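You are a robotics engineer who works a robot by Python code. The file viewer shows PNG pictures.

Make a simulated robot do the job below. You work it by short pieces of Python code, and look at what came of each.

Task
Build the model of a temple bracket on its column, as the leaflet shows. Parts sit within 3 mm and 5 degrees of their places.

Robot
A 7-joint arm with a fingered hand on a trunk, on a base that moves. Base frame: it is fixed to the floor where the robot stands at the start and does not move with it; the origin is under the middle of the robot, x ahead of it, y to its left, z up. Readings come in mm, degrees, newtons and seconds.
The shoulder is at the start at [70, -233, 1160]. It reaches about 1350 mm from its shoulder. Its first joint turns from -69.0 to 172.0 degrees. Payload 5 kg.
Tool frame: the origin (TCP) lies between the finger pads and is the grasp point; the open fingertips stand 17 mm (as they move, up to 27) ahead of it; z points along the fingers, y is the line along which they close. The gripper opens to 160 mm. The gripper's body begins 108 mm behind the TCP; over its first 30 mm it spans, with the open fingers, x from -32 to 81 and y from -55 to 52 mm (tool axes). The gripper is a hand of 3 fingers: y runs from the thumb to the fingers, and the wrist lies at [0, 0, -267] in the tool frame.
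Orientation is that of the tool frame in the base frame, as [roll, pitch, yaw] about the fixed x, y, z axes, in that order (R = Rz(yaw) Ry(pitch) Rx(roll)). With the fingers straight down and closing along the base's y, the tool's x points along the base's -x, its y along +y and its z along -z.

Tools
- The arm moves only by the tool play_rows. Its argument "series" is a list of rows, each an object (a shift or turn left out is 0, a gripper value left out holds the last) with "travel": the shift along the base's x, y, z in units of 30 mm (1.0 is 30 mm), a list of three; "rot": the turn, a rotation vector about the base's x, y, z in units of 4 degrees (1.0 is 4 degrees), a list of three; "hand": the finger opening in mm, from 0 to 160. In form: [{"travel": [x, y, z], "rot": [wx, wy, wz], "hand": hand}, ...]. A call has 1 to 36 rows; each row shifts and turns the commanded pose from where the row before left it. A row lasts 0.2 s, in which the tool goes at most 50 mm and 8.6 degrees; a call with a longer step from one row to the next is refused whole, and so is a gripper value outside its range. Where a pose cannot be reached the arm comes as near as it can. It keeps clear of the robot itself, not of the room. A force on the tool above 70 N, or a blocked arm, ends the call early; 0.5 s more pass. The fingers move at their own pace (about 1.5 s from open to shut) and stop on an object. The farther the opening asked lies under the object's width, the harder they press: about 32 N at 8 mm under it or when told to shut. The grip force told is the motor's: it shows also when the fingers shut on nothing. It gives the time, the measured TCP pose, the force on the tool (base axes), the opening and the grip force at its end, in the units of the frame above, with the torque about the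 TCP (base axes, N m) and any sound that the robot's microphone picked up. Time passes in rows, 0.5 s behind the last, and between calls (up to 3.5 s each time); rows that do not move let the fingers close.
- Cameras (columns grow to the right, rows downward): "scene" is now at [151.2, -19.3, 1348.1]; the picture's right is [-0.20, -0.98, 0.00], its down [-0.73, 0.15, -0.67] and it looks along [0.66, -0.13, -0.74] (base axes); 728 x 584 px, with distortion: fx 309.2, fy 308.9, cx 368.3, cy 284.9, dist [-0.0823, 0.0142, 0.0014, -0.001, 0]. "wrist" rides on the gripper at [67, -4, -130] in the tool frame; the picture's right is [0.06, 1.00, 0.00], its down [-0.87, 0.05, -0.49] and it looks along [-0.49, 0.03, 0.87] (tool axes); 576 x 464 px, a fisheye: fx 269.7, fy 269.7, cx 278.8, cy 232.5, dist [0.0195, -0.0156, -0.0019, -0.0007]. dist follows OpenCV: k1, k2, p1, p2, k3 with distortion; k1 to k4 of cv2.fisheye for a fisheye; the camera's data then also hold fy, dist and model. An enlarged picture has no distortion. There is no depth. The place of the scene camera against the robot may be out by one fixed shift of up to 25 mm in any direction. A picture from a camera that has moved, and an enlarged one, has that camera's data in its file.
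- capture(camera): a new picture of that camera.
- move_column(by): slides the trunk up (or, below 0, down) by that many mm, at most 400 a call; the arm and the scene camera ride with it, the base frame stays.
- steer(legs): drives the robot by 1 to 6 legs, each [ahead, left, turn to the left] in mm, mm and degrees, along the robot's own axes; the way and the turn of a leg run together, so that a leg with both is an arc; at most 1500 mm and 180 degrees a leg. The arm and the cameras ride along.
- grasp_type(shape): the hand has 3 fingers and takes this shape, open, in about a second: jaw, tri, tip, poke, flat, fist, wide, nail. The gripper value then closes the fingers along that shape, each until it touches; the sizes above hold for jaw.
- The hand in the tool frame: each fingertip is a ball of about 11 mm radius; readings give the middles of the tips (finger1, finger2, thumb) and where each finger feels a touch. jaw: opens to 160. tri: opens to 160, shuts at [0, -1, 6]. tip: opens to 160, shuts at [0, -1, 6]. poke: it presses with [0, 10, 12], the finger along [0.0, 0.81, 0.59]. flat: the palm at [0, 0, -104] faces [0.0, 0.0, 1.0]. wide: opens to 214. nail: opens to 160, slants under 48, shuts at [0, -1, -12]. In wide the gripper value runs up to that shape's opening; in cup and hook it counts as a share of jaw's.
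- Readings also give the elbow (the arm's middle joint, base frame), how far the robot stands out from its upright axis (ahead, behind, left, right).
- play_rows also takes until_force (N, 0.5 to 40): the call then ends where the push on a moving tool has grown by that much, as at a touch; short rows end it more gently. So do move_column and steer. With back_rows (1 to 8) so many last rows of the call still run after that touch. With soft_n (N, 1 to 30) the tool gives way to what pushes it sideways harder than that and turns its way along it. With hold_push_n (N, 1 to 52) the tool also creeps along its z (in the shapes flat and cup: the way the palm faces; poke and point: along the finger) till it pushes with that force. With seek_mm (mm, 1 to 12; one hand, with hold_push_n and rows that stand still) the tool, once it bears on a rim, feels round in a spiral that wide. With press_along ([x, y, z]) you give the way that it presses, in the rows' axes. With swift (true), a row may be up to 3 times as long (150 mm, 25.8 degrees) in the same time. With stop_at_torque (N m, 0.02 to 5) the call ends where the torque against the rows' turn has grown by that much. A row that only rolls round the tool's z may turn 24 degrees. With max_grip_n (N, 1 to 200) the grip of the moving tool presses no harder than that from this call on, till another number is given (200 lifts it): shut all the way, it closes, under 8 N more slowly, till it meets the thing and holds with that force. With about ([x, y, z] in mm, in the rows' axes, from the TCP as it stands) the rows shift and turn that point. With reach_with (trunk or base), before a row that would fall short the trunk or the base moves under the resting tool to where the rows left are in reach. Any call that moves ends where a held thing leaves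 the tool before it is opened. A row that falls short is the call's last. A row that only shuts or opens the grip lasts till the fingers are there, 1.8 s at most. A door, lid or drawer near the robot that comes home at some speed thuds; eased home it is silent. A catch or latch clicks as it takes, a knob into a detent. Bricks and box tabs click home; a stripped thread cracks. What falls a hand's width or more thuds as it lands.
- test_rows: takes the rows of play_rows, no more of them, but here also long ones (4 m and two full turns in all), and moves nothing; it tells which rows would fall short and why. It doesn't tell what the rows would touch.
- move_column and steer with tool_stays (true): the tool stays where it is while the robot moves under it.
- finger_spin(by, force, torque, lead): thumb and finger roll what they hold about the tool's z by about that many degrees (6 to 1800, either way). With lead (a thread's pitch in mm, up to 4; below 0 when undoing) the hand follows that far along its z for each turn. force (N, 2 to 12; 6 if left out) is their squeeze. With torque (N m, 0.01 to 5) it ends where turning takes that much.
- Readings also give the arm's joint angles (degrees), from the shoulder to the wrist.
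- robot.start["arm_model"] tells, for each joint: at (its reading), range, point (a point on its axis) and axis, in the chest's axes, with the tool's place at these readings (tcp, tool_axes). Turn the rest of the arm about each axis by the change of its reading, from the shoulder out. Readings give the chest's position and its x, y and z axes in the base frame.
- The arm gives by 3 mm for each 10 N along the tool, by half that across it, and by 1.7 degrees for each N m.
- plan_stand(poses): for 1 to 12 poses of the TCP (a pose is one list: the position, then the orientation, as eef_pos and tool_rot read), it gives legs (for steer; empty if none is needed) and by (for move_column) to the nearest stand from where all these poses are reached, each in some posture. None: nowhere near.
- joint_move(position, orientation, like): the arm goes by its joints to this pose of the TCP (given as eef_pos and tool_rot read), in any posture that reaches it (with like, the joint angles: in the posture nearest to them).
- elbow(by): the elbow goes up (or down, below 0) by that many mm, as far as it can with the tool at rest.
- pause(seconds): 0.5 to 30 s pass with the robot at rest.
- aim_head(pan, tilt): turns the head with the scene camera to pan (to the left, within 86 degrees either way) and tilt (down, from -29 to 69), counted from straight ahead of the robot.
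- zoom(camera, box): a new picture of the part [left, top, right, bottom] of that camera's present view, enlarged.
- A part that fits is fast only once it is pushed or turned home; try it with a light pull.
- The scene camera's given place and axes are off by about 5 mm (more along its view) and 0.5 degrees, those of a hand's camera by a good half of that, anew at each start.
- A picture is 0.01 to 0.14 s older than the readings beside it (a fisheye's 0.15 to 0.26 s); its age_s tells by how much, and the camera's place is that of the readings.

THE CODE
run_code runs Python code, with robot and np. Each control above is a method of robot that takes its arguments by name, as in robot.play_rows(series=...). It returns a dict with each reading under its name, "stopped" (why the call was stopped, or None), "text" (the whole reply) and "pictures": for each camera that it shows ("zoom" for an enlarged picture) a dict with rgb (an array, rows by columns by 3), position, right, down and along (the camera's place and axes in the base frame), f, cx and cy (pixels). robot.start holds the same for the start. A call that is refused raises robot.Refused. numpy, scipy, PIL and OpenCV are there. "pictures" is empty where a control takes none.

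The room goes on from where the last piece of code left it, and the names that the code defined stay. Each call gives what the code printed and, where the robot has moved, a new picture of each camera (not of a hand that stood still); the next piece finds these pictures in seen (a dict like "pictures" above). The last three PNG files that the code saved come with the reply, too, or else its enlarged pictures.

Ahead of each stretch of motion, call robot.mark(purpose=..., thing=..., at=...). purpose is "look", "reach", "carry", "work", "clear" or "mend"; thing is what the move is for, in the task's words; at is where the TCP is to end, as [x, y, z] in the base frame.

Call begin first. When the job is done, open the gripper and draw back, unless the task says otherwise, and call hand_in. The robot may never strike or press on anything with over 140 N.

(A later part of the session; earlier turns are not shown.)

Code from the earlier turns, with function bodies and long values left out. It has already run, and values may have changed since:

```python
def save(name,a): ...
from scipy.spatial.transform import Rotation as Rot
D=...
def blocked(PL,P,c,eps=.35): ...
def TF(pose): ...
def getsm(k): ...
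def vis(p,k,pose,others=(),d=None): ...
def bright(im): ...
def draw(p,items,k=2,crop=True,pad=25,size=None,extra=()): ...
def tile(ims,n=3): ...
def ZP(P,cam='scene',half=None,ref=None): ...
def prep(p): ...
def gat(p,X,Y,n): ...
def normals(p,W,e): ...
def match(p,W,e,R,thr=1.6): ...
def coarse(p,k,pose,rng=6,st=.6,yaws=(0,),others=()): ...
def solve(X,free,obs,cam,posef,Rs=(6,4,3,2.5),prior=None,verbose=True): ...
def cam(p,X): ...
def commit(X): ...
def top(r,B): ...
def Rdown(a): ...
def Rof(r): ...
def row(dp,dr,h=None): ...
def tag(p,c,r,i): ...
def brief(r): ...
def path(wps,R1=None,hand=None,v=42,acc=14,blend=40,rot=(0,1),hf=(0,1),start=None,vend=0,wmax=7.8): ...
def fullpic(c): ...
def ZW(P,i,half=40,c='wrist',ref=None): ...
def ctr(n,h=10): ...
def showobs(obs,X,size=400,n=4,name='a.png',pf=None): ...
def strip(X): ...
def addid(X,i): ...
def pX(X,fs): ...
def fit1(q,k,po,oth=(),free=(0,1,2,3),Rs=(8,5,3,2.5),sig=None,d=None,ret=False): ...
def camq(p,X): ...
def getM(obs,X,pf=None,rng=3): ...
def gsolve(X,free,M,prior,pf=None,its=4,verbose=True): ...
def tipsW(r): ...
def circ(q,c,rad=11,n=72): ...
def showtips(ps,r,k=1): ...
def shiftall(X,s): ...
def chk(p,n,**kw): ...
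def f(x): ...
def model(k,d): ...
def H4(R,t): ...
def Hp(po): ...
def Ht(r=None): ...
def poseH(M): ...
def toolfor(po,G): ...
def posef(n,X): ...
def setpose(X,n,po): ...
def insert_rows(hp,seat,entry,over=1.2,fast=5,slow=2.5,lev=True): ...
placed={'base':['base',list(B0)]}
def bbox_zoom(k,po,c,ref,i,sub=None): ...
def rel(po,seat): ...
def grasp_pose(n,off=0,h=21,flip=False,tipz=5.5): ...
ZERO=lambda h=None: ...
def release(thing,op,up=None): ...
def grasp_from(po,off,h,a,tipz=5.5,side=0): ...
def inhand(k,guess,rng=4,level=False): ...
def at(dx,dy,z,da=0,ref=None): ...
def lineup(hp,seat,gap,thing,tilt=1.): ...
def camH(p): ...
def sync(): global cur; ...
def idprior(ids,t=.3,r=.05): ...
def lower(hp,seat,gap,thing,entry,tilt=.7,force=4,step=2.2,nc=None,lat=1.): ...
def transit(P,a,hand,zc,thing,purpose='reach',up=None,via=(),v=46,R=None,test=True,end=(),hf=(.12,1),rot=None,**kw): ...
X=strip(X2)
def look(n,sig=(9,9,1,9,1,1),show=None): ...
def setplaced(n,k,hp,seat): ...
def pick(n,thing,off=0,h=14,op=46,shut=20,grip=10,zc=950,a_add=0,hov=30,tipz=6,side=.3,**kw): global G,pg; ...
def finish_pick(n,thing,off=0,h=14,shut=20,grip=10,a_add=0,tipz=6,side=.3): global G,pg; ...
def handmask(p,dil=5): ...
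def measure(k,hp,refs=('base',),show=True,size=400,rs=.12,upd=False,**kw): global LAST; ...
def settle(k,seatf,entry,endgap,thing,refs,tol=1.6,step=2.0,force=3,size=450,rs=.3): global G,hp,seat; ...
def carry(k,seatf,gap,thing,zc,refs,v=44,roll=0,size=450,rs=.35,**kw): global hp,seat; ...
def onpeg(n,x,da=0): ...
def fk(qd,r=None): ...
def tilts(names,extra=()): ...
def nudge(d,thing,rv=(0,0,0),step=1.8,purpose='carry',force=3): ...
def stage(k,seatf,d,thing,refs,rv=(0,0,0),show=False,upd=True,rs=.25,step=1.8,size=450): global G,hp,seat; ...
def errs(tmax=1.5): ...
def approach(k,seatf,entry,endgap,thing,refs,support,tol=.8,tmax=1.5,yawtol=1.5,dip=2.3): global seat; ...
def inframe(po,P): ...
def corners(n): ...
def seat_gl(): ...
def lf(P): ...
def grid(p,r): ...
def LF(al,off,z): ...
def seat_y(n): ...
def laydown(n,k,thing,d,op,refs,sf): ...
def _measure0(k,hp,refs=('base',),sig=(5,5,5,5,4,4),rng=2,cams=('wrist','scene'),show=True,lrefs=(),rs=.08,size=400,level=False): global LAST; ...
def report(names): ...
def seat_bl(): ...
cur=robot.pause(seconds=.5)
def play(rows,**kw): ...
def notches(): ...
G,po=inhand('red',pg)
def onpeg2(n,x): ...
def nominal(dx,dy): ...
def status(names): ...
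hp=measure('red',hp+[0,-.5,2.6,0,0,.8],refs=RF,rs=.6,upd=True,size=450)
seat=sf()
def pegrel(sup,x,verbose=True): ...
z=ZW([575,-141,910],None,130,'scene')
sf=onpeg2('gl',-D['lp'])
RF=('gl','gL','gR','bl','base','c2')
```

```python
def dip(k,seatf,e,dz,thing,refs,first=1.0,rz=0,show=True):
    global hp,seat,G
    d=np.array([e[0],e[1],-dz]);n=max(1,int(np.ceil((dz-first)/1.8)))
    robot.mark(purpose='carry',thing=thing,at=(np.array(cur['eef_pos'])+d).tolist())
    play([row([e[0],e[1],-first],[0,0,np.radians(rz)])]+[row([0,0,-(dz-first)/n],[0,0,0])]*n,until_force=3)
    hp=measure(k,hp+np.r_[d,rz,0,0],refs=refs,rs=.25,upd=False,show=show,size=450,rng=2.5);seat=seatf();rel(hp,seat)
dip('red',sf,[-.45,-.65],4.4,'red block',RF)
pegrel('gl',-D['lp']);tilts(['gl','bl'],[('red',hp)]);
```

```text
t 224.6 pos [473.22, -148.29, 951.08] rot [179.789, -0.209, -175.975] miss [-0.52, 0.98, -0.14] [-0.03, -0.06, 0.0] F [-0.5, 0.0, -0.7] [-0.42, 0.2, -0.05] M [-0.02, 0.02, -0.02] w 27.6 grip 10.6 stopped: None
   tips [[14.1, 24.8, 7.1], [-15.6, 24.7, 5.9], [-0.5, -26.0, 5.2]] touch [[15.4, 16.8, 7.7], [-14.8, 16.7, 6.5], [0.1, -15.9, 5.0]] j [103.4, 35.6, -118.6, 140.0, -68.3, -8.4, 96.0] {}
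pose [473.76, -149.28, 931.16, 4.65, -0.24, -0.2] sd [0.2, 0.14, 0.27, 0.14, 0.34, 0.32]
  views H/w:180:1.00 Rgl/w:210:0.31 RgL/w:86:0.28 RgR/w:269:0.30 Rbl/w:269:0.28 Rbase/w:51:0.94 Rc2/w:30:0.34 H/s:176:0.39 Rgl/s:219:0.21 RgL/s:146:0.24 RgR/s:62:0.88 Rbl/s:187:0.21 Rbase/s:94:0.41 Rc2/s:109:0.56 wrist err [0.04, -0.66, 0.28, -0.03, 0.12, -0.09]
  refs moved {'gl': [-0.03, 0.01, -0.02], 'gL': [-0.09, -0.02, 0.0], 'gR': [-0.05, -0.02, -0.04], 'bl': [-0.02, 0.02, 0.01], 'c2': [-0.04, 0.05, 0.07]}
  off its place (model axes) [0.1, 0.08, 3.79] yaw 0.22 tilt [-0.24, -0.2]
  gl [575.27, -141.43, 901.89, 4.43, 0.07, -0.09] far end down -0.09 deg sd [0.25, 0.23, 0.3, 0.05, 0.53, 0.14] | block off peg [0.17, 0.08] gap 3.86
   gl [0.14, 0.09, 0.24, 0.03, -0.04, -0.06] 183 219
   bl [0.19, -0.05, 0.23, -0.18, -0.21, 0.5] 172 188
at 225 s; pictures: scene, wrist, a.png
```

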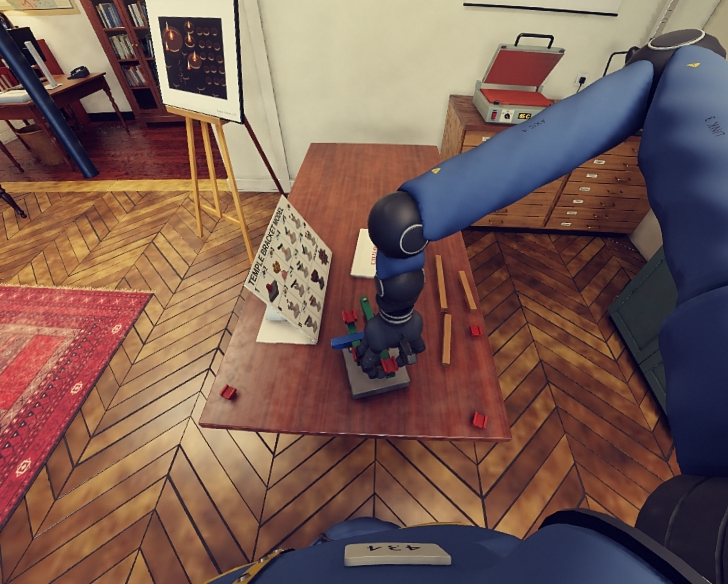

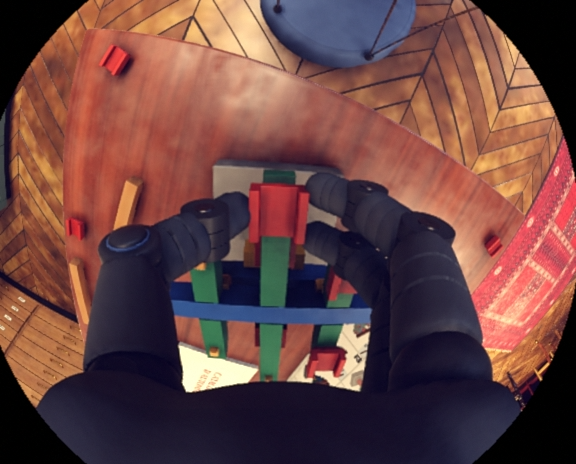

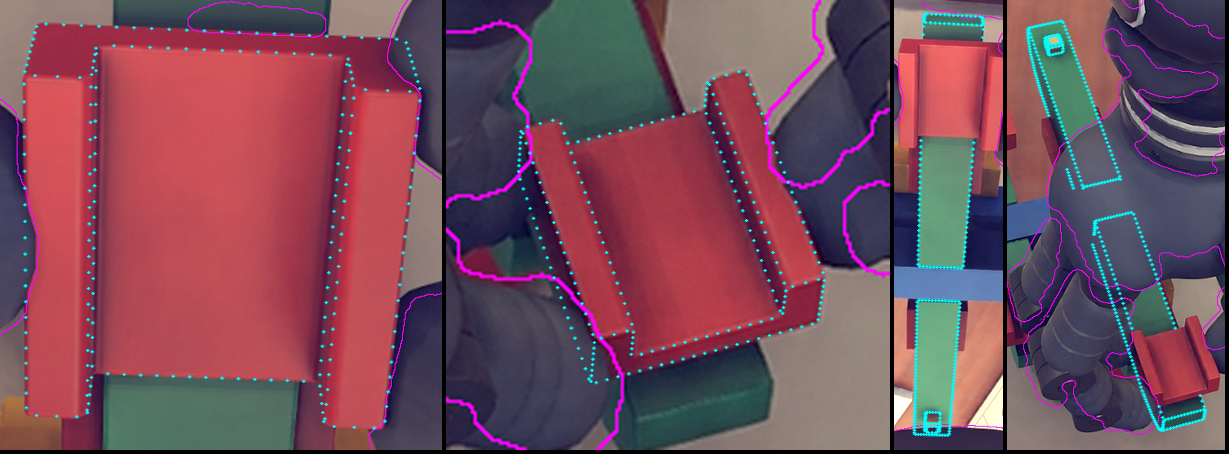

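```python
print(nominal(-102,0),hp)
d=np.array([-.15,3.2,-1.5]);robot.mark(purpose='mend',thing='long green arm',at=(np.array(cur['eef_pos'])+d).tolist())
play([row(d/4,np.radians([0,0,-1.6])/4)]*4,until_force=3)
# the layer should have turned with it: start the fit from there
def turnlayer(da,names):
    for n in names:
        po=np.array(placed[n][1]);c=np.array(placed['gl'][1][:2]);v=Rot.from_euler('z',da,degrees=True).apply(np.r_[po[:2]-c,0])[:2]
        placed[n][1]=[c[0]+v[0],c[1]+v[1],po[2],po[3]+da]
import copy;bak=copy.deepcopy(placed)
turnlayer(-1.0,['gl','gL','gR','bl','c1','c2'])
for i in range(2):
    hp=measure('red',hp+(np.r_[d,-1.6,0,0] if i==0 else 0),refs=RF+('c1',),rs=.8,upd=True,size=450,rng=2.5)
seat=sf();rel(hp,seat);pegrel('gl',-D['lp']);status(['gl','gL','gR','bl','c1','c2'])
```

```text
[ 473.44 -146.13] [ 473.76 -149.28  931.16    4.65   -0.24   -0.2 ]
t 226.0 pos [473.02, -145.94, 949.07] rot [179.738, 0.042, -177.725] miss [-0.05, -0.85, -0.51] [0.06, -0.25, -0.15] F [-0.3, 0.3, -0.3] [-0.77, -0.42, 0.3] M [-0.01, -0.01, -0.03] w 27.6 grip 10.3 stopped: None
   tips [[14.1, 24.8, 7.1], [-15.6, 24.7, 5.9], [-0.5, -26.0, 5.2]] touch [[14.9, 17.1, 6.4], [-15.2, 15.7, 6.1], [0.4, -16.6, 4.7]] j [103.1, 35.2, -118.5, 140.0, -68.2, -9.0, 98.1] {}
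pose [473.96, -145.87, 928.7, 2.97, -0.21, -0.22] sd [0.21, 0.16, 0.27, 0.13, 0.34, 0.31]
  views H/w:176:0.98 Rgl/w:211:0.45 RgL/w:90:0.32 RgR/w:276:0.25 Rbl/w:264:0.32 Rbase/w:49:0.71 Rc2/w:46:0.84 Rc1/w:229:0.70 H/s:179:0.27 Rgl/s:222:0.33 RgL/s:130:0.20 RgR/s:54:0.96 Rbl/s:181:0.30 Rbase/s:97:0.36 Rc2/s:91:1.01 Rc1/s:232:0.39 wrist err [0.35, 0.22, -0.04, 0.02, 0.09, -0.01]
  refs moved {'gl': [-0.04, 0.1, -0.61], 'gL': [-0.73, -0.17, 1.02], 'gR': [0.45, -0.02, 0.86], 'bl': [-0.01, 0.22, 0.76], 'c2': [-0.54, -0.74, 0.35], 'c1': [-1.02, 0.91, 0.97]}
pose [473.94, -145.81, 928.68, 3.03, -0.09, -0.28] sd [0.21, 0.15, 0.27, 0.13, 0.34, 0.31]
  views H/w:175:0.92 Rgl/w:211:0.35 RgL/w:87:0.31 RgR/w:272:0.21 Rbl/w:265:0.28 Rbase/w:47:0.65 Rc2/w:47:0.37 Rc1/w:229:0.78 H/s:177:0.27 Rgl/s:223:0.23 RgL/s:129:0.22 RgR/s:52:0.92 Rbl/s:181:0.27 Rbase/s:97:0.39 Rc2/s:86:0.52 Rc1/s:230:0.37 wrist err [0.32, 0.24, 0.07, 0.01, 0.11, 0.03]
  refs moved {'gl': [-0.08, 0.06, 0.0], 'gL': [-0.14, 0.02, 0.02], 'gR': [0.09, 0.1, 0.04], 'bl': [0.05, 0.01, 0.06], 'c2': [-0.09, -0.16, 0.57], 'c1': [-0.22, 0.09, 0.05]}
  off its place (model axes) [0.61, 0.52, 1.34] yaw 0.19 tilt [-0.09, -0.28]
  gl [575.28, -141.21, 901.82, 2.84, 0.23, -0.13] far end down -0.13 deg sd [0.24, 0.23, 0.3, 0.05, 0.54, 0.14] | block off peg [0.54, 0.57] gap 1.59
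   gl in base frame [-0.15 -0.1 ] yaw 0.07;   gL in base frame [-1.95 53.76] yaw 0.80;   gR in base frame [  0.86 -54.49] yaw 1.47;   bl in base frame [-0.14  0.22] yaw 1.25;   c1 in base frame [53.18 54.44] yaw 0.80;   c2 in base frame [-54.79  53.02] yaw 0.36;
at 226 s; pictures: scene, wrist, a.png
```

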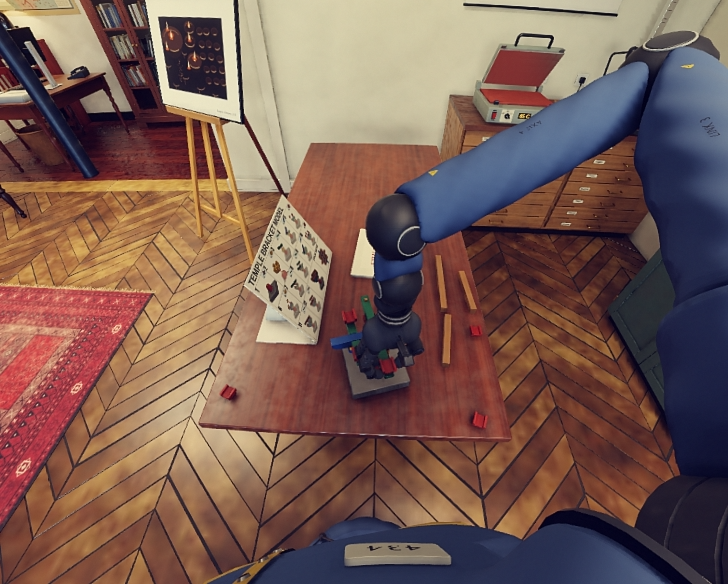

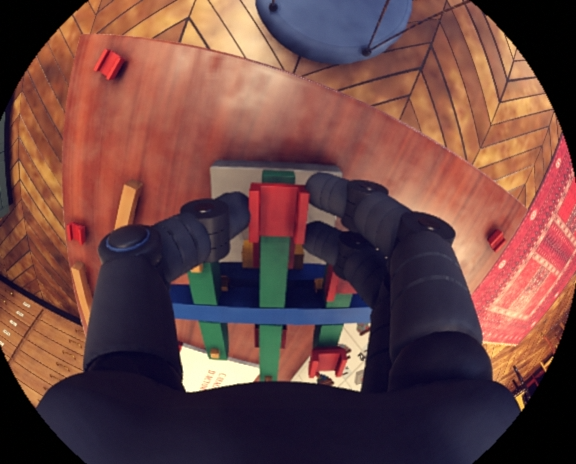

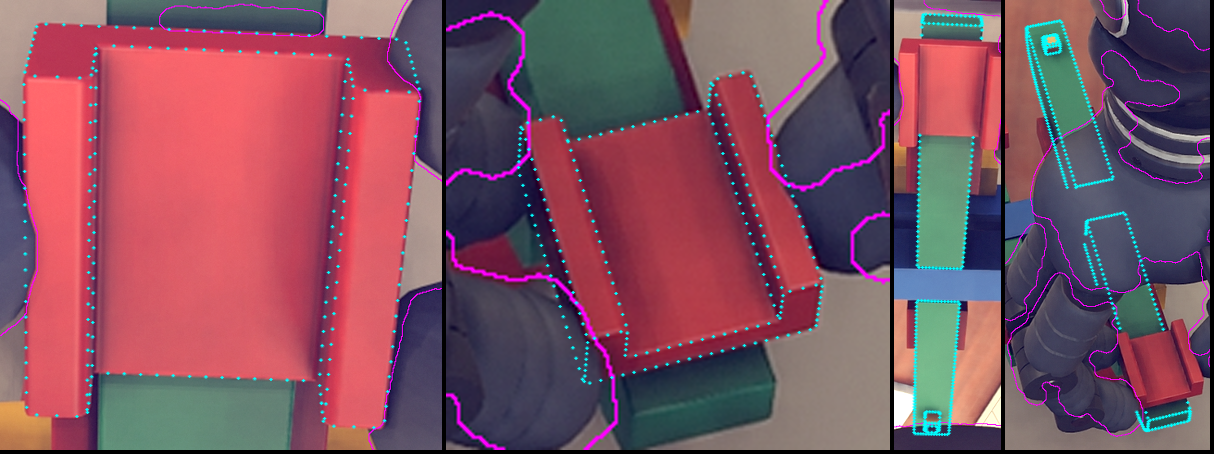

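```python
g=laydown('c3','red','red block',np.zeros(3),42,RF,sf)
pegrel('gl',-D['lp']);status(['gl','gL','gR','bl','c1','c2','c3'])
```

```text
t 227.2 pos [473.03, -145.81, 948.98] rot [179.726, 0.048, -177.725] miss [0.01, 0.13, -0.09] [0.01, -0.01, 0.0] F [0.0, 0.6, -0.5] [-0.3, -0.17, 0.13] M [0.02, 0.03, 0.03] w 41.1 grip 0.0 stopped: None
   tips [[15.2, 31.7, 6.7], [-14.3, 30.6, 6.9], [0.0, -33.7, 4.9]] touch None j [103.1, 35.2, -118.5, 140.0, -68.2, -9.0, 98.1] {}
pose [473.46, -145.88, 928.06, 3.04, 0.27, 0.06] sd [0.2, 0.14, 0.26, 0.13, 0.31, 0.32]
  views H/w:196:0.81 Rgl/w:209:0.33 RgL/w:90:0.21 RgR/w:297:0.26 Rbl/w:280:0.23 Rbase/w:34:1.05 Rc2/w:71:0.56 H/s:203:0.29 Rgl/s:230:0.20 RgL/s:108:0.20 RgR/s:62:0.86 Rbl/s:180:0.24 Rbase/s:98:0.36 Rc2/s:70:0.87 wrist err [0.24, 0.22, 0.2, 0.01, 0.08, 0.02]
  refs moved {'gl': [-0.1, 0.01, -0.01], 'gL': [-0.01, 0.09, -0.09], 'gR': [0.1, -0.01, -0.05], 'bl': [0.01, -0.02, 0.02], 'c2': [-0.04, 0.1, -0.0]}
  off its place (model axes) [0.23, 0.45, 0.73] yaw 0.21 tilt [0.27, 0.06]
  gl [575.17, -141.27, 901.7, 2.84, 0.01, -0.16] far end down -0.16 deg sd [0.25, 0.22, 0.29, 0.05, 0.52, 0.14] | block off peg [0.17, 0.44] gap 1.19
   gl in base frame [-0.25 -0.09] yaw 0.06;   gL in base frame [-1.95 53.85] yaw 0.71;   gR in base frame [  0.95 -54.5 ] yaw 1.42;   bl in base frame [-0.13  0.2 ] yaw 1.26;   c1 in base frame [53.18 54.44] yaw 0.80;   c2 in base frame [-54.83  53.12] yaw 0.36;   c3 in base frame [-101.97    0.26] yaw 0.27;
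at 227 s; pictures: scene, wrist, a.png
```

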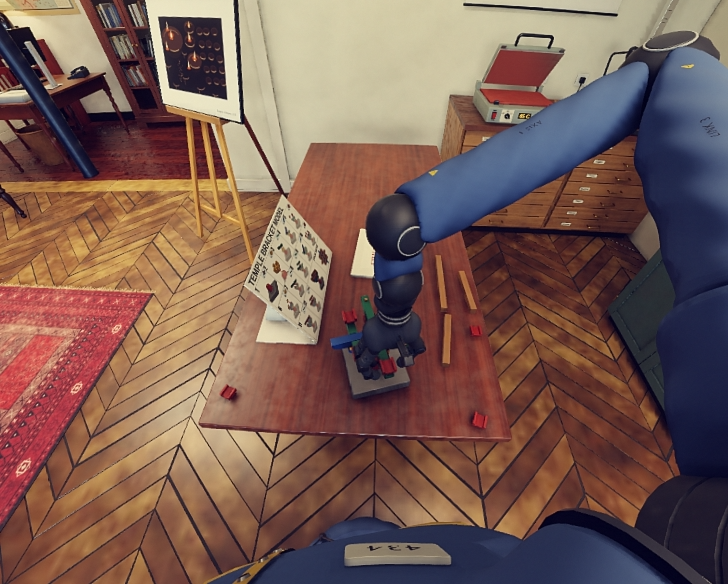

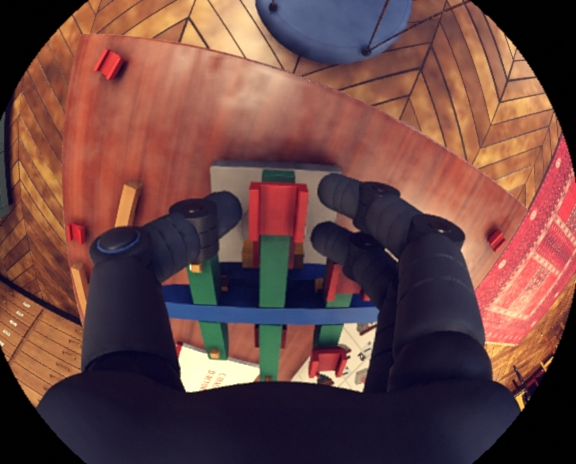

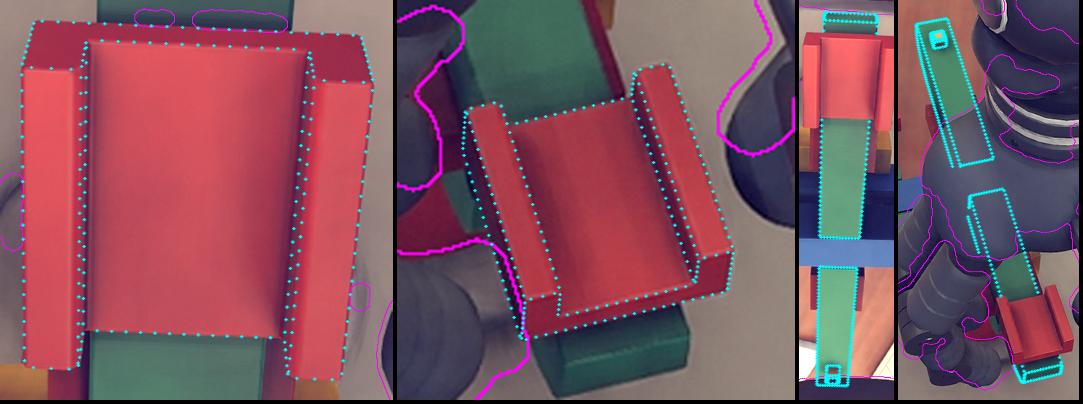

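```python
po=pick('r4','red block',zc=900,up=1015,via=[(500,-20,1005)])
tilts(['gL','gl','gR','bl','c1','c2','c3'])
z=ZW([575,-141,910],None,130,'scene');save('a.png',z['rgb'])
```

```text
17 rows; every row is in reach
t 231.1 pos [572.41, 269.58, 790.35] rot [-179.952, -0.216, 147.017] miss [0.54, 0.16, -0.12] [0.08, 0.21, -0.2] F [-0.5, -1.0, 0.7] [0.05, -0.49, -0.22] M [0.0, 0.01, 0.05] w 45.0 grip 0.1 stopped: None
   tips [[15.7, 34.4, 6.9], [-14.8, 32.9, 6.6], [0.2, -34.0, 5.5]] touch None j [87.1, -9.3, -116.4, 91.3, -64.2, -3.5, 133.4] {}
r4 seen at [0.95, 0.23, -0.6, 0.06] 181 0.41
t 233.4 pos [572.73, 271.93, 759.87] rot [-179.918, -0.108, 147.461] miss [-0.09, 2.28, 0.0] [-0.01, 0.14, 0.18] F [-0.5, 0.1, -0.2]  M [-0.01, 0.03, -0.02] w 30.5 grip 10.2 stopped: None
   tips [[14.6, 24.4, 6.1], [-15.1, 24.5, 5.7], [0.0, -26.6, 4.2]] touch [[16.1, 15.9, 6.1], [-14.5, 15.7, 5.6], [-0.1, -16.1, 3.7]] j [84.8, -9.8, -117.8, 89.1, -63.1, -4.9, 131.6] {}
in hand: pose [572.99, 271.59, 740.77, -32.42, 0.31, -0.28] in tool [-0.43 -0.12 19.1 ] n 179 med 0.43 sd [0.14, 0.13, 0.25, 0.14, 0.39, 0.36]
   gL [-0.28, 0.01, -0.41, -0.04, 0.25, 1.46] 150 158
   gl [0.21, 0.04, 0.03, 0.07, -0.03, -0.22] 281 327
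   gR [0.26, 0.3, 0.32, 0.01, 0.03, 0.08] 338 408
   bl [0.33, -0.02, 0.21, -0.06, -0.18, 0.35] 436 439
   c1 [-0.04, -0.56, 0.05, -0.42, -1.4, -0.45] 186 238
   c2 [-0.08, -0.32, 0.03, -0.22, -0.19, -0.47] 182 220
   c3 [0.11, 0.22, -0.0, -0.04, 0.49, -0.28] 179 208
at 233 s; pictures: scene, wrist, c.png, a.png
```

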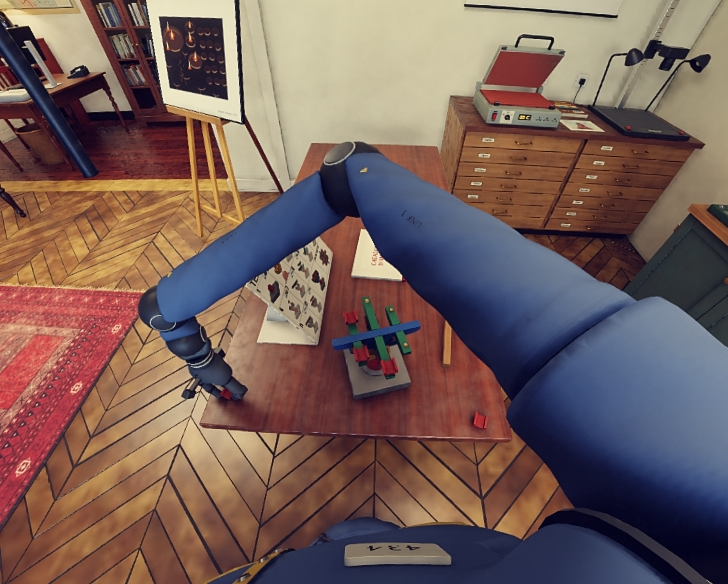

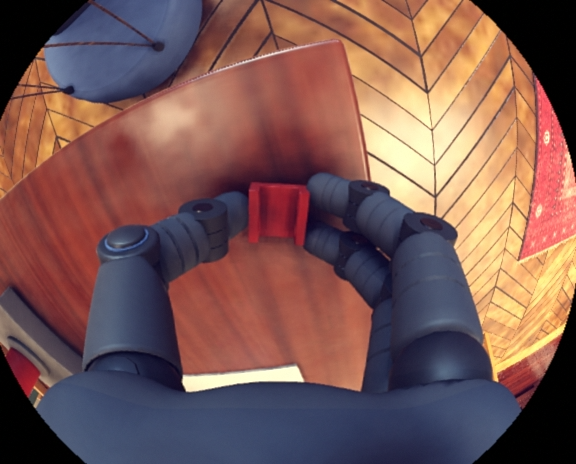

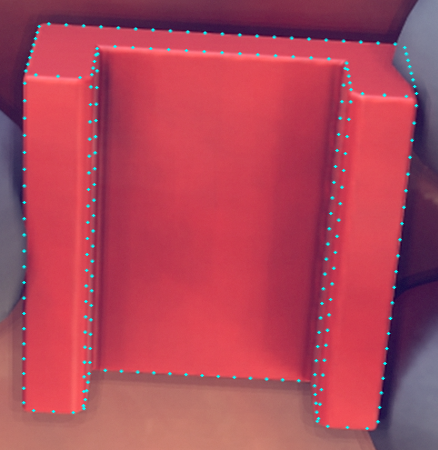

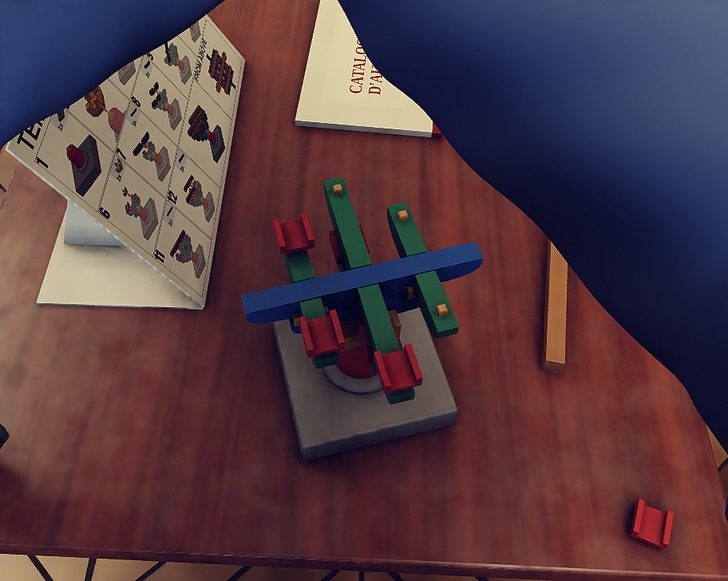

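```python
sf=onpeg2('gl',D['lp']);RF=('gl','gR','bl','base','c1','c3','gL')
carry('red',sf,13.5,'red block',997,RF,up=985)
pegrel('gl',D['lp']);status(['gl','gL','gR','bl','c1','c3'])
```

```text
19 rows; every row is in reach
t 237.7 pos [676.88, -138.18, 959.24] rot [-179.73, 0.05, -177.677] miss [0.29, -2.15, -0.69] [0.14, -0.43, -0.39] F [-0.5, 0.1, -0.6] [0.16, 0.13, -0.21] M [0.0, 0.01, -0.01] w 30.5 grip 9.7 stopped: None
   tips [[14.6, 24.4, 6.1], [-15.1, 24.5, 5.7], [0.0, -26.6, 4.2]] touch [[14.3, 16.1, 6.3], [-15.3, 16.1, 5.7], [-0.1, -16.3, 4.2]] j [106.1, 31.7, -120.2, 114.7, -65.5, 3.4, 77.7] {}
pose [676.64, -138.51, 940.02, 2.63, -0.13, 0.03] sd [0.18, 0.15, 0.23, 0.13, 0.34, 0.31]
  views H/w:186:0.77 Rgl/w:97:0.33 RgR/w:267:0.19 Rbl/w:425:0.21 Rbase/w:51:0.23 Rc1/w:189:0.65 RgL/w:162:0.17 H/s:202:0.56 Rgl/s:263:0.18 RgR/s:409:0.20 Rbl/s:456:0.14 Rbase/s:100:0.37 Rc1/s:230:0.38 Rc3/s:209:0.32 RgL/s:176:0.27 wrist err [0.05, -0.15, 0.12, -0.13, 0.38, 0.08]
  refs moved {'gl': [0.21, 0.02, 0.02], 'gR': [0.42, 0.11, -0.03], 'bl': [0.12, -0.07, 0.16], 'c1': [-0.45, 0.02, -0.13], 'c3': [-0.1, 0.04, -0.08], 'gL': [0.09, 0.01, -0.0]}
  off its place (model axes) [-0.58, -2.26, 12.71] yaw -0.22 tilt [-0.13, 0.03]
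  gl [575.42, -141.26, 901.73, 2.86, 0.06, -0.2] far end down -0.20 deg sd [0.2, 0.21, 0.26, 0.07, 0.49, 0.25] | block off peg [-0.65, -2.25] gap 12.53
   gl in base frame [-0.05 -0.08] yaw 0.08;   gL in base frame [-1.86 53.86] yaw 0.71;   gR in base frame [  1.38 -54.41] yaw 1.38;   bl in base frame [-0.01  0.13] yaw 1.42;   c1 in base frame [52.73 54.48] yaw 0.67;   c3 in base frame [-102.06    0.3 ] yaw 0.19;
at 238 s; pictures: scene, wrist, a.png
```

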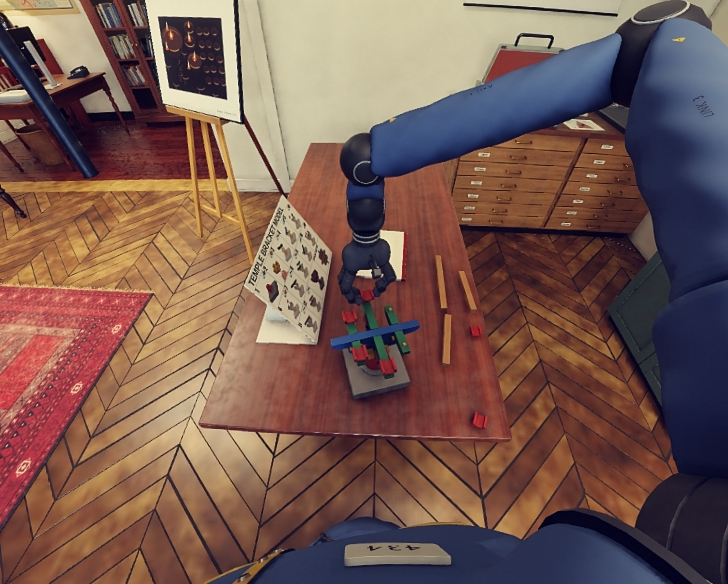

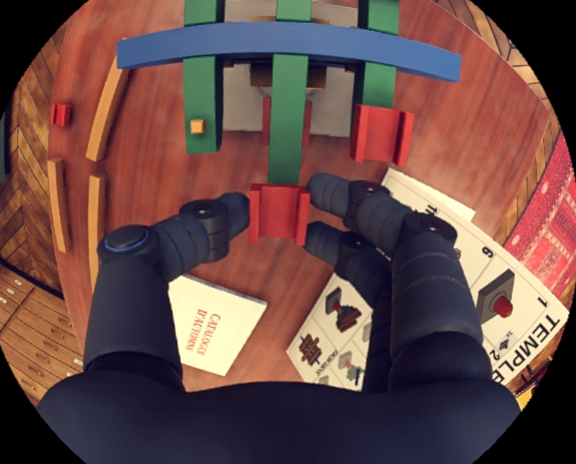

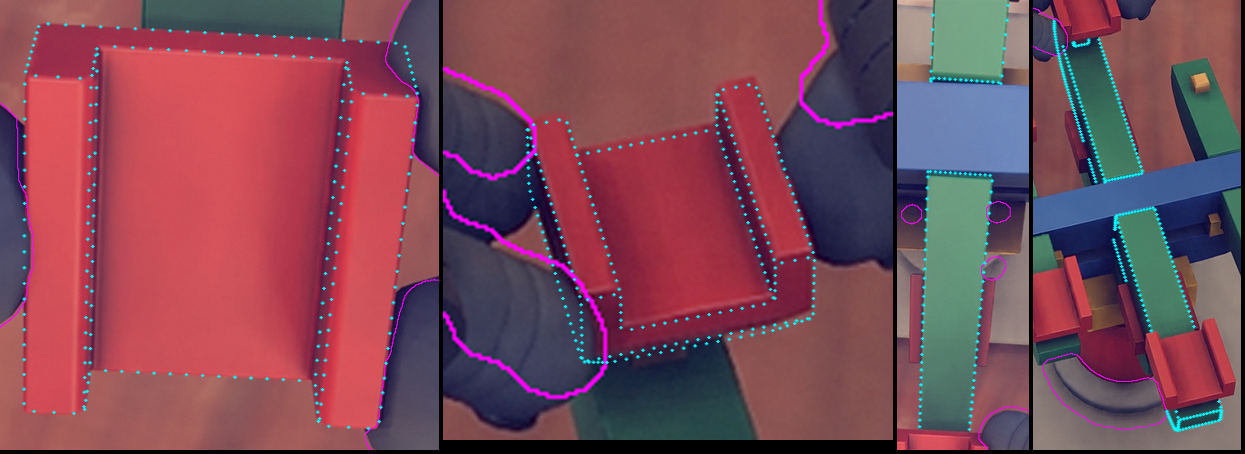

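```python
hp=measure('red',hp+[0,0,1.0,0,0,0],refs=RF,rs=.25,upd=False,size=600,rng=2.5);seat=sf();rel(hp,seat);pegrel('gl',D['lp']);
```

```text
pose [676.47, -138.58, 940.44, 2.54, -0.68, 0.27] sd [0.17, 0.14, 0.23, 0.13, 0.34, 0.3]
  views H/w:174:0.56 Rgl/w:99:0.35 RgR/w:260:0.19 Rbl/w:426:0.20 Rbase/w:51:0.19 Rc1/w:198:0.66 RgL/w:159:0.17 H/s:204:0.57 Rgl/s:259:0.17 RgR/s:407:0.14 Rbl/s:456:0.15 Rbase/s:100:0.37 Rc1/s:232:0.35 Rc3/s:208:0.32 RgL/s:172:0.26 wrist err [0.14, -0.13, 0.18, -0.14, 0.4, 0.1]
  refs moved {'gl': [0.05, 0.01, 0.0], 'gR': [0.12, -0.04, 0.03], 'bl': [0.01, 0.0, 0.02], 'c1': [-0.04, -0.02, -0.09], 'c3': [-0.01, 0.02, -0.02], 'gL': [0.02, 0.01, 0.01]}
  off its place (model axes) [-0.75, -2.32, 13.13] yaw -0.31 tilt [-0.68, 0.27]
  gl [575.41, -141.27, 901.69, 2.87, 0.08, -0.21] far end down -0.21 deg sd [0.2, 0.21, 0.26, 0.07, 0.48, 0.25] | block off peg [-0.75, -2.31] gap 12.91
at 238 s; pictures: a.png
```

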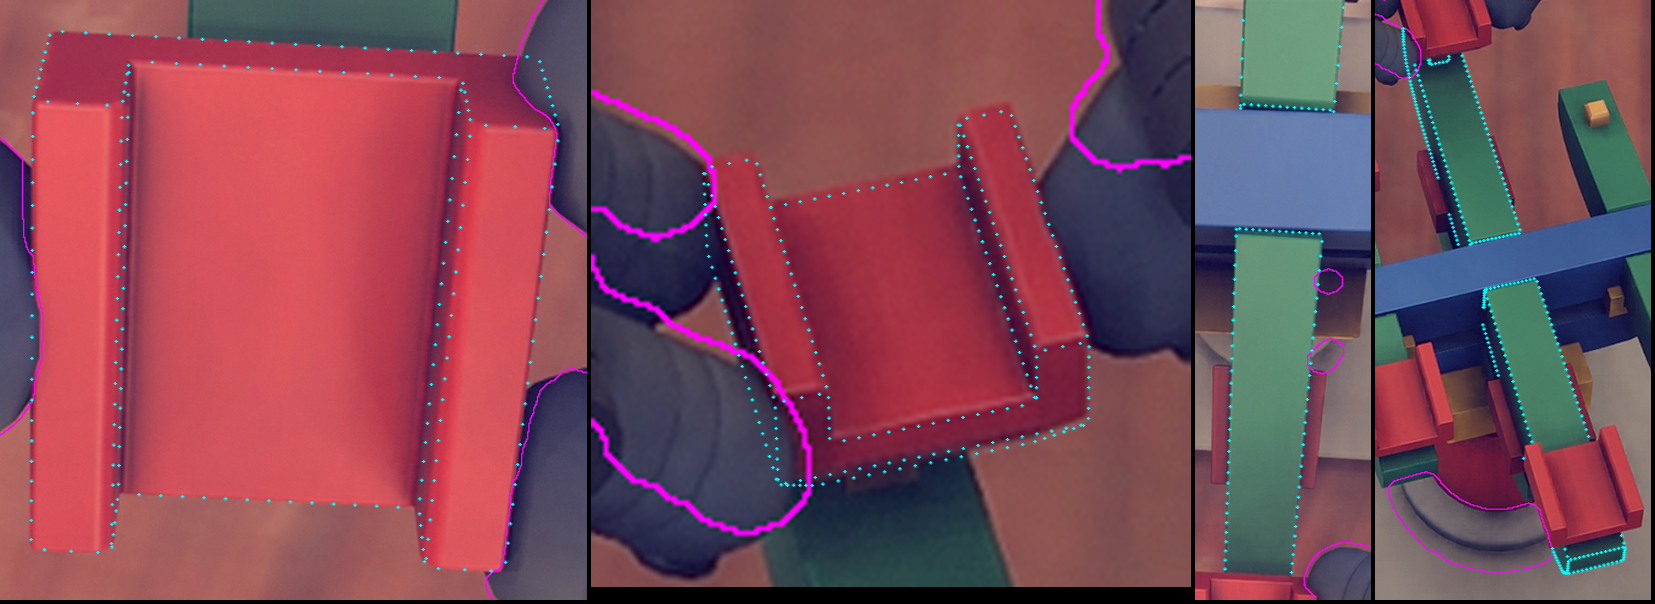

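```python
def scenecheck(sup,hp,k='red',show=True):
    fs=fullpic('scene');ks,ps=placed[sup]
    q=camq(bbox_zoom(ks,ps,'scene',fs,None),X);q=handmask(q) if q.get('mask') is None else q
    oth=[(k2,p2) for n2,(k2,p2) in placed.items() if n2!=sup]+[(k,hp)]
    p_,I=fit1(q,ks,list(ps),oth=oth,free=(0,1,3),Rs=(4,3),sig=[1,1,1,1,1,1],ret=True)
    q2=camq(bbox_zoom(k,hp,'scene',fs,None),X)
    h_,I2=fit1(q2,k,list(hp[:4]),oth=[(k2,p2) for n2,(k2,p2) in placed.items()],free=(0,1,3),Rs=(8,5,3),sig=[2,2,1,2,1,1],ret=True)
    print('  scene alone: support moved',np.round((p_[:4]-np.array(ps[:4]))[[0,1,3]],2),'block moved',np.round((h_[:4]-hp[:4])[[0,1,3]],2),I2['n'],round(I2['med'],2))
    if show: save('b.png',draw(q2,[(k,h_),(ks,p_)],size=700))
    return h_,p_
scenecheck('gl',hp);
z=ZW([677,-137,935],None,22,'scene');save('c.png',bright(z['rgb']) if 'bright' in globals() else z['rgb'])
```

```text
scene alone: support moved [-0.18  0.04  0.01] block moved [0.99 0.3  0.03] 206 0.37
at 238 s; pictures: b.png, c.png
```

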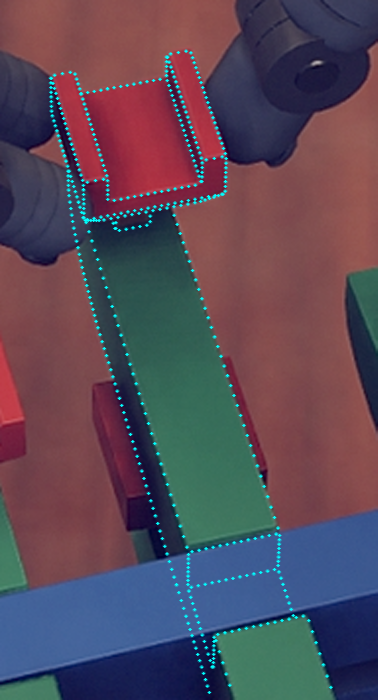

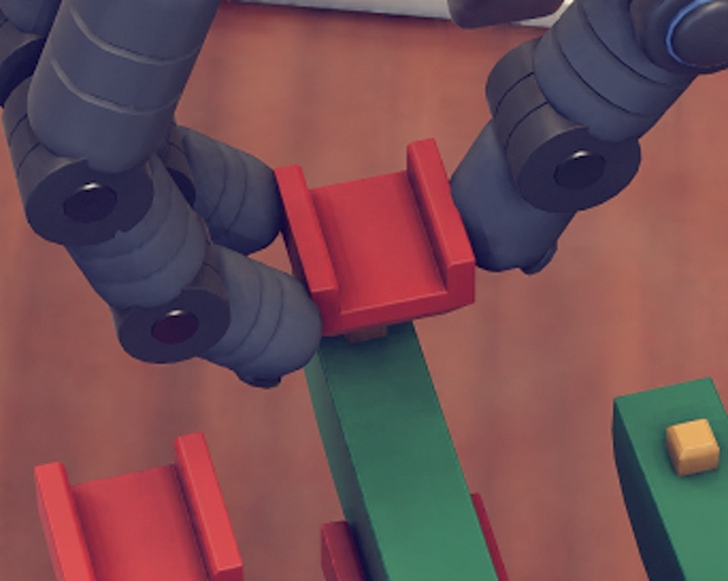

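```python
stage('red',sf,[.1,1.9,-4.1],'red block',RF,[0,0,.2],step=2.5,show=True)
pegrel('gl',D['lp']);scenecheck('gl',hp);
```

```text
t 238.7 pos [677.0, -135.96, 956.16] rot [-179.517, -0.102, -177.142] miss [0.02, 0.32, 1.02] [-0.22, 0.14, 0.34] F [-0.1, 0.1, -0.2] [0.11, 0.07, -0.1] M [-0.01, 0.0, 0.04] w 30.5 grip 10.1 stopped: None
   tips [[14.6, 24.4, 6.1], [-15.1, 24.5, 5.7], [0.0, -26.6, 4.2]] touch [[14.8, 16.3, 6.3], [-14.4, 15.6, 5.2], [-0.6, -16.3, 3.3]] j [105.7, 31.4, -120.2, 114.5, -65.3, 3.2, 77.3] {}
pose [677.22, -136.83, 936.35, 2.71, -2.17, -0.31] sd [0.17, 0.14, 0.22, 0.12, 0.33, 0.32]
  views H/w:189:0.80 Rgl/w:96:0.29 RgR/w:257:0.21 Rbl/w:429:0.21 Rbase/w:53:0.14 Rc1/w:202:0.66 RgL/w:157:0.17 H/s:202:0.49 Rgl/s:253:0.18 RgR/s:412:0.16 Rbl/s:453:0.14 Rbase/s:99:0.35 Rc1/s:229:0.34 Rc3/s:207:0.33 RgL/s:171:0.23 wrist err [0.05, -0.44, -0.44, 0.06, 0.26, 0.05]
  refs moved {'gl': [0.01, 0.01, 0.0], 'gR': [0.14, -0.03, 0.03], 'bl': [0.02, 0.0, 0.01], 'c1': [-0.06, -0.03, -0.09], 'c3': [0.0, -0.01, -0.04], 'gL': [0.02, -0.01, 0.01]}
  off its place (model axes) [0.08, -0.64, 9.06] yaw -0.14 tilt [-2.17, -0.31]
  gl [575.3, -141.28, 901.51, 2.86, 0.07, -0.07] far end down -0.07 deg sd [0.21, 0.21, 0.26, 0.07, 0.49, 0.27] | block off peg [0.14, -0.61] gap 9.20
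  scene alone: support moved [-0.25  0.02  0.01] block moved [0.26 0.71 0.34] 201 0.41
at 239 s; pictures: scene, wrist, a.png, b.png
```

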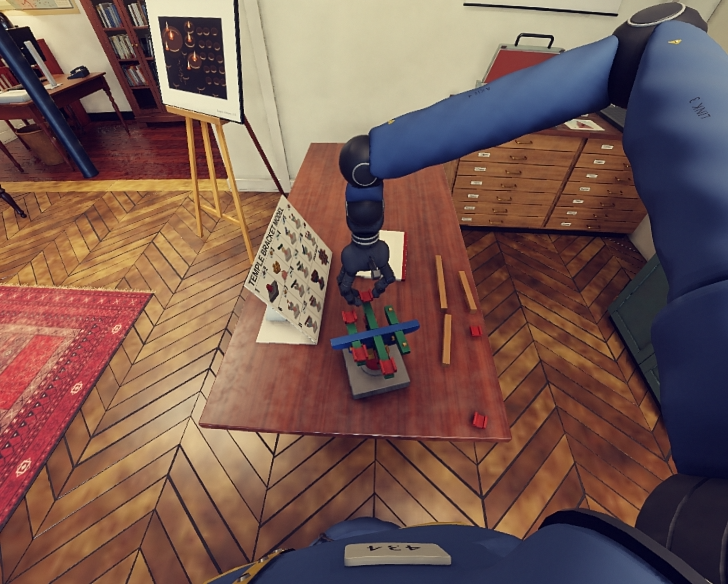

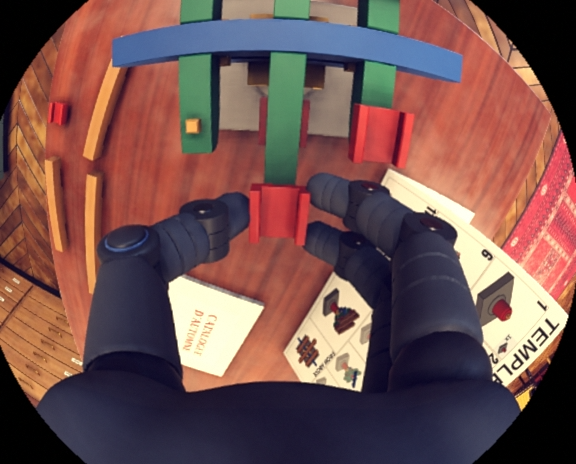

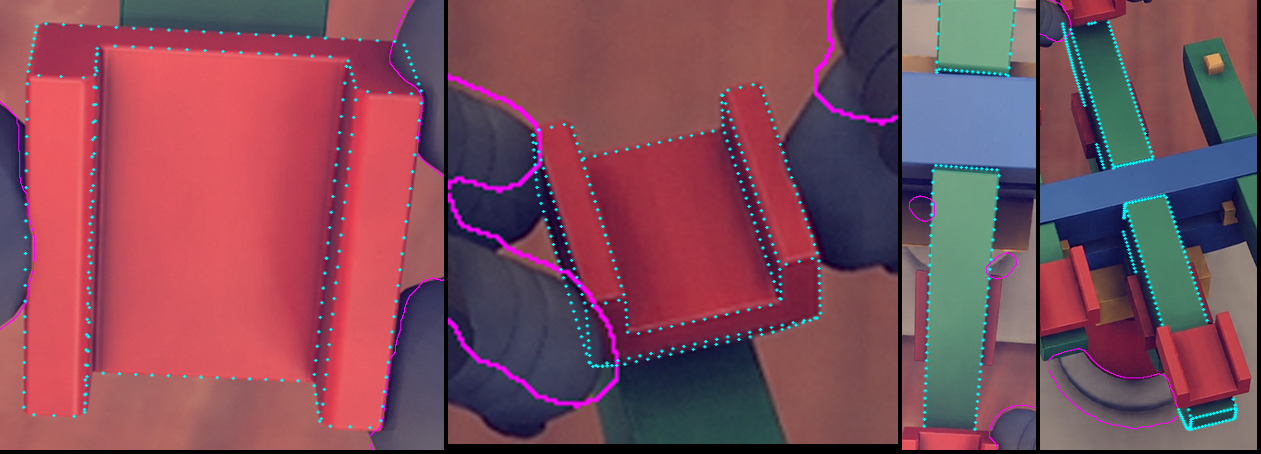

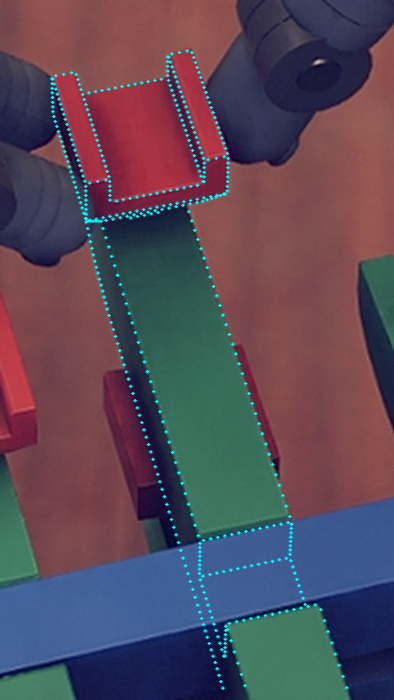

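```python
def remeasure(k,refs,sf,upd=False,show=True,dz=0):
    global hp,seat
    h=np.array(hp,float);h[4:]=0;h[2]+=dz
    hp=measure(k,h,refs=refs,rs=.25,upd=upd,size=450,rng=2.5,sig=(5,5,5,5,.25,.25),level=True,show=show);seat=sf();rel(hp,seat)
remeasure('red',RF,sf);h_,p_=scenecheck('gl',hp,show=False)
```

```text
pose [677.05, -136.12, 936.57, 3.07, 0.0, -0.06] sd [0.15, 0.12, 0.22, 0.13, 0.2, 0.2]
  views H/w:178:0.75 Rgl/w:98:0.28 RgR/w:259:0.19 Rbl/w:430:0.22 Rbase/w:53:0.13 Rc1/w:204:0.66 RgL/w:157:0.18 H/s:200:0.43 Rgl/s:250:0.18 RgR/s:411:0.16 Rbl/s:454:0.15 Rbase/s:99:0.36 Rc1/s:227:0.31 Rc3/s:206:0.32 RgL/s:171:0.21 wrist err [0.06, -0.4, -0.41, 0.04, 0.26, 0.05]
  refs moved {'gl': [0.01, -0.01, 0.0], 'gR': [0.06, -0.02, 0.0], 'bl': [0.0, -0.0, 0.0], 'c1': [-0.0, -0.01, 0.0], 'c3': [0.02, -0.01, -0.02], 'gL': [0.01, 0.0, 0.0]}
  off its place (model axes) [-0.06, 0.08, 9.28] yaw 0.22 tilt [0.0, -0.06]
  scene alone: support moved [-0.23  0.02  0.01] block moved [0.25 0.04 0.04] 201 0.39
at 239 s; pictures: a.png
```

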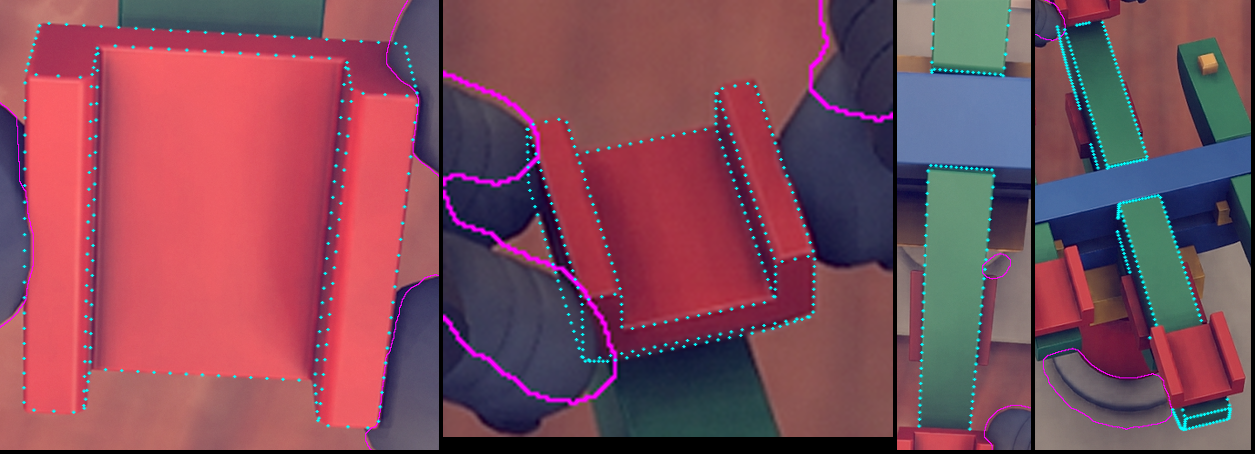

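```python
def dip(k,seatf,e,dz,thing,refs,first=1.0,rz=0,show=True,upd=False):
    global hp,seat,G
    d=np.array([e[0],e[1],-dz]);n=max(1,int(np.ceil((dz-first)/1.8)))
    robot.mark(purpose='carry',thing=thing,at=(np.array(cur['eef_pos'])+d).tolist())
    play([row([e[0],e[1],-first],[0,0,np.radians(rz)])]+([row([0,0,-(dz-first)/n],[0,0,0])]*n if dz>first else []),until_force=3)
    hp=hp+np.r_[d,rz,0,0];remeasure(k,refs,seatf,upd=upd,show=show)
dip('red',sf,[-.1,-.05],5.0,'red block',RF,first=1.5)
pegrel('gl',D['lp']);tilts(['gl','bl','c3'],[('red',hp)]);
```

```text
t 239.9 pos [675.98, -135.81, 951.32] rot [-179.654, -0.145, -177.1] miss [-0.92, 0.2, 0.16] [0.13, 0.05, 0.04] F [0.3, -0.5, 1.3] [0.92, 0.06, 1.93] M [0.04, -0.04, 0.02] w 30.5 grip 9.3 stopped: None
   tips [[14.6, 24.4, 6.1], [-15.1, 24.5, 5.7], [0.0, -26.6, 4.2]] touch [[15.4, 15.9, 6.1], [-14.3, 15.8, 5.4], [0.3, -16.2, 3.5]] j [105.3, 31.5, -120.3, 114.4, -65.1, 2.7, 77.2] {}
pose [676.87, -136.46, 932.17, 3.01, 0.02, -0.26] sd [0.15, 0.12, 0.22, 0.13, 0.2, 0.2]
  views H/w:185:0.97 Rgl/w:89:0.34 RgR/w:258:0.25 Rbl/w:420:0.23 Rbase/w:53:0.11 Rc1/w:203:0.71 RgL/w:155:0.19 H/s:202:0.43 Rgl/s:233:0.16 RgR/s:414:0.16 Rbl/s:455:0.15 Rbase/s:99:0.36 Rc1/s:232:0.36 Rc3/s:206:0.42 RgL/s:173:0.22 wrist err [0.51, -0.68, -0.18, -0.03, 0.16, 0.0]
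  refs moved {'gl': [0.15, -0.02, 0.04], 'gR': [-0.05, 0.03, -0.01], 'bl': [0.01, 0.01, 0.0], 'c1': [-0.03, -0.01, -0.07], 'c3': [0.35, -0.09, -0.0], 'gL': [0.02, -0.0, -0.0]}
  off its place (model axes) [-0.26, -0.25, 4.88] yaw 0.16 tilt [0.02, -0.26]
  gl [575.38, -141.27, 901.76, 2.87, 0.06, 0.1] far end down 0.10 deg sd [0.22, 0.21, 0.28, 0.08, 0.48, 0.29] | block off peg [-0.15, -0.25] gap 5.01
   gl [-0.3, -0.07, -0.54, -0.06, 0.13, 0.64] 214 221
   bl [0.28, 0.1, 0.17, -0.2, -0.29, 0.29] 446 452
   c3 [0.42, 0.11, 0.37, 0.0, 0.44, 0.3] 184 206
at 240 s; pictures: scene, wrist, a.png
```

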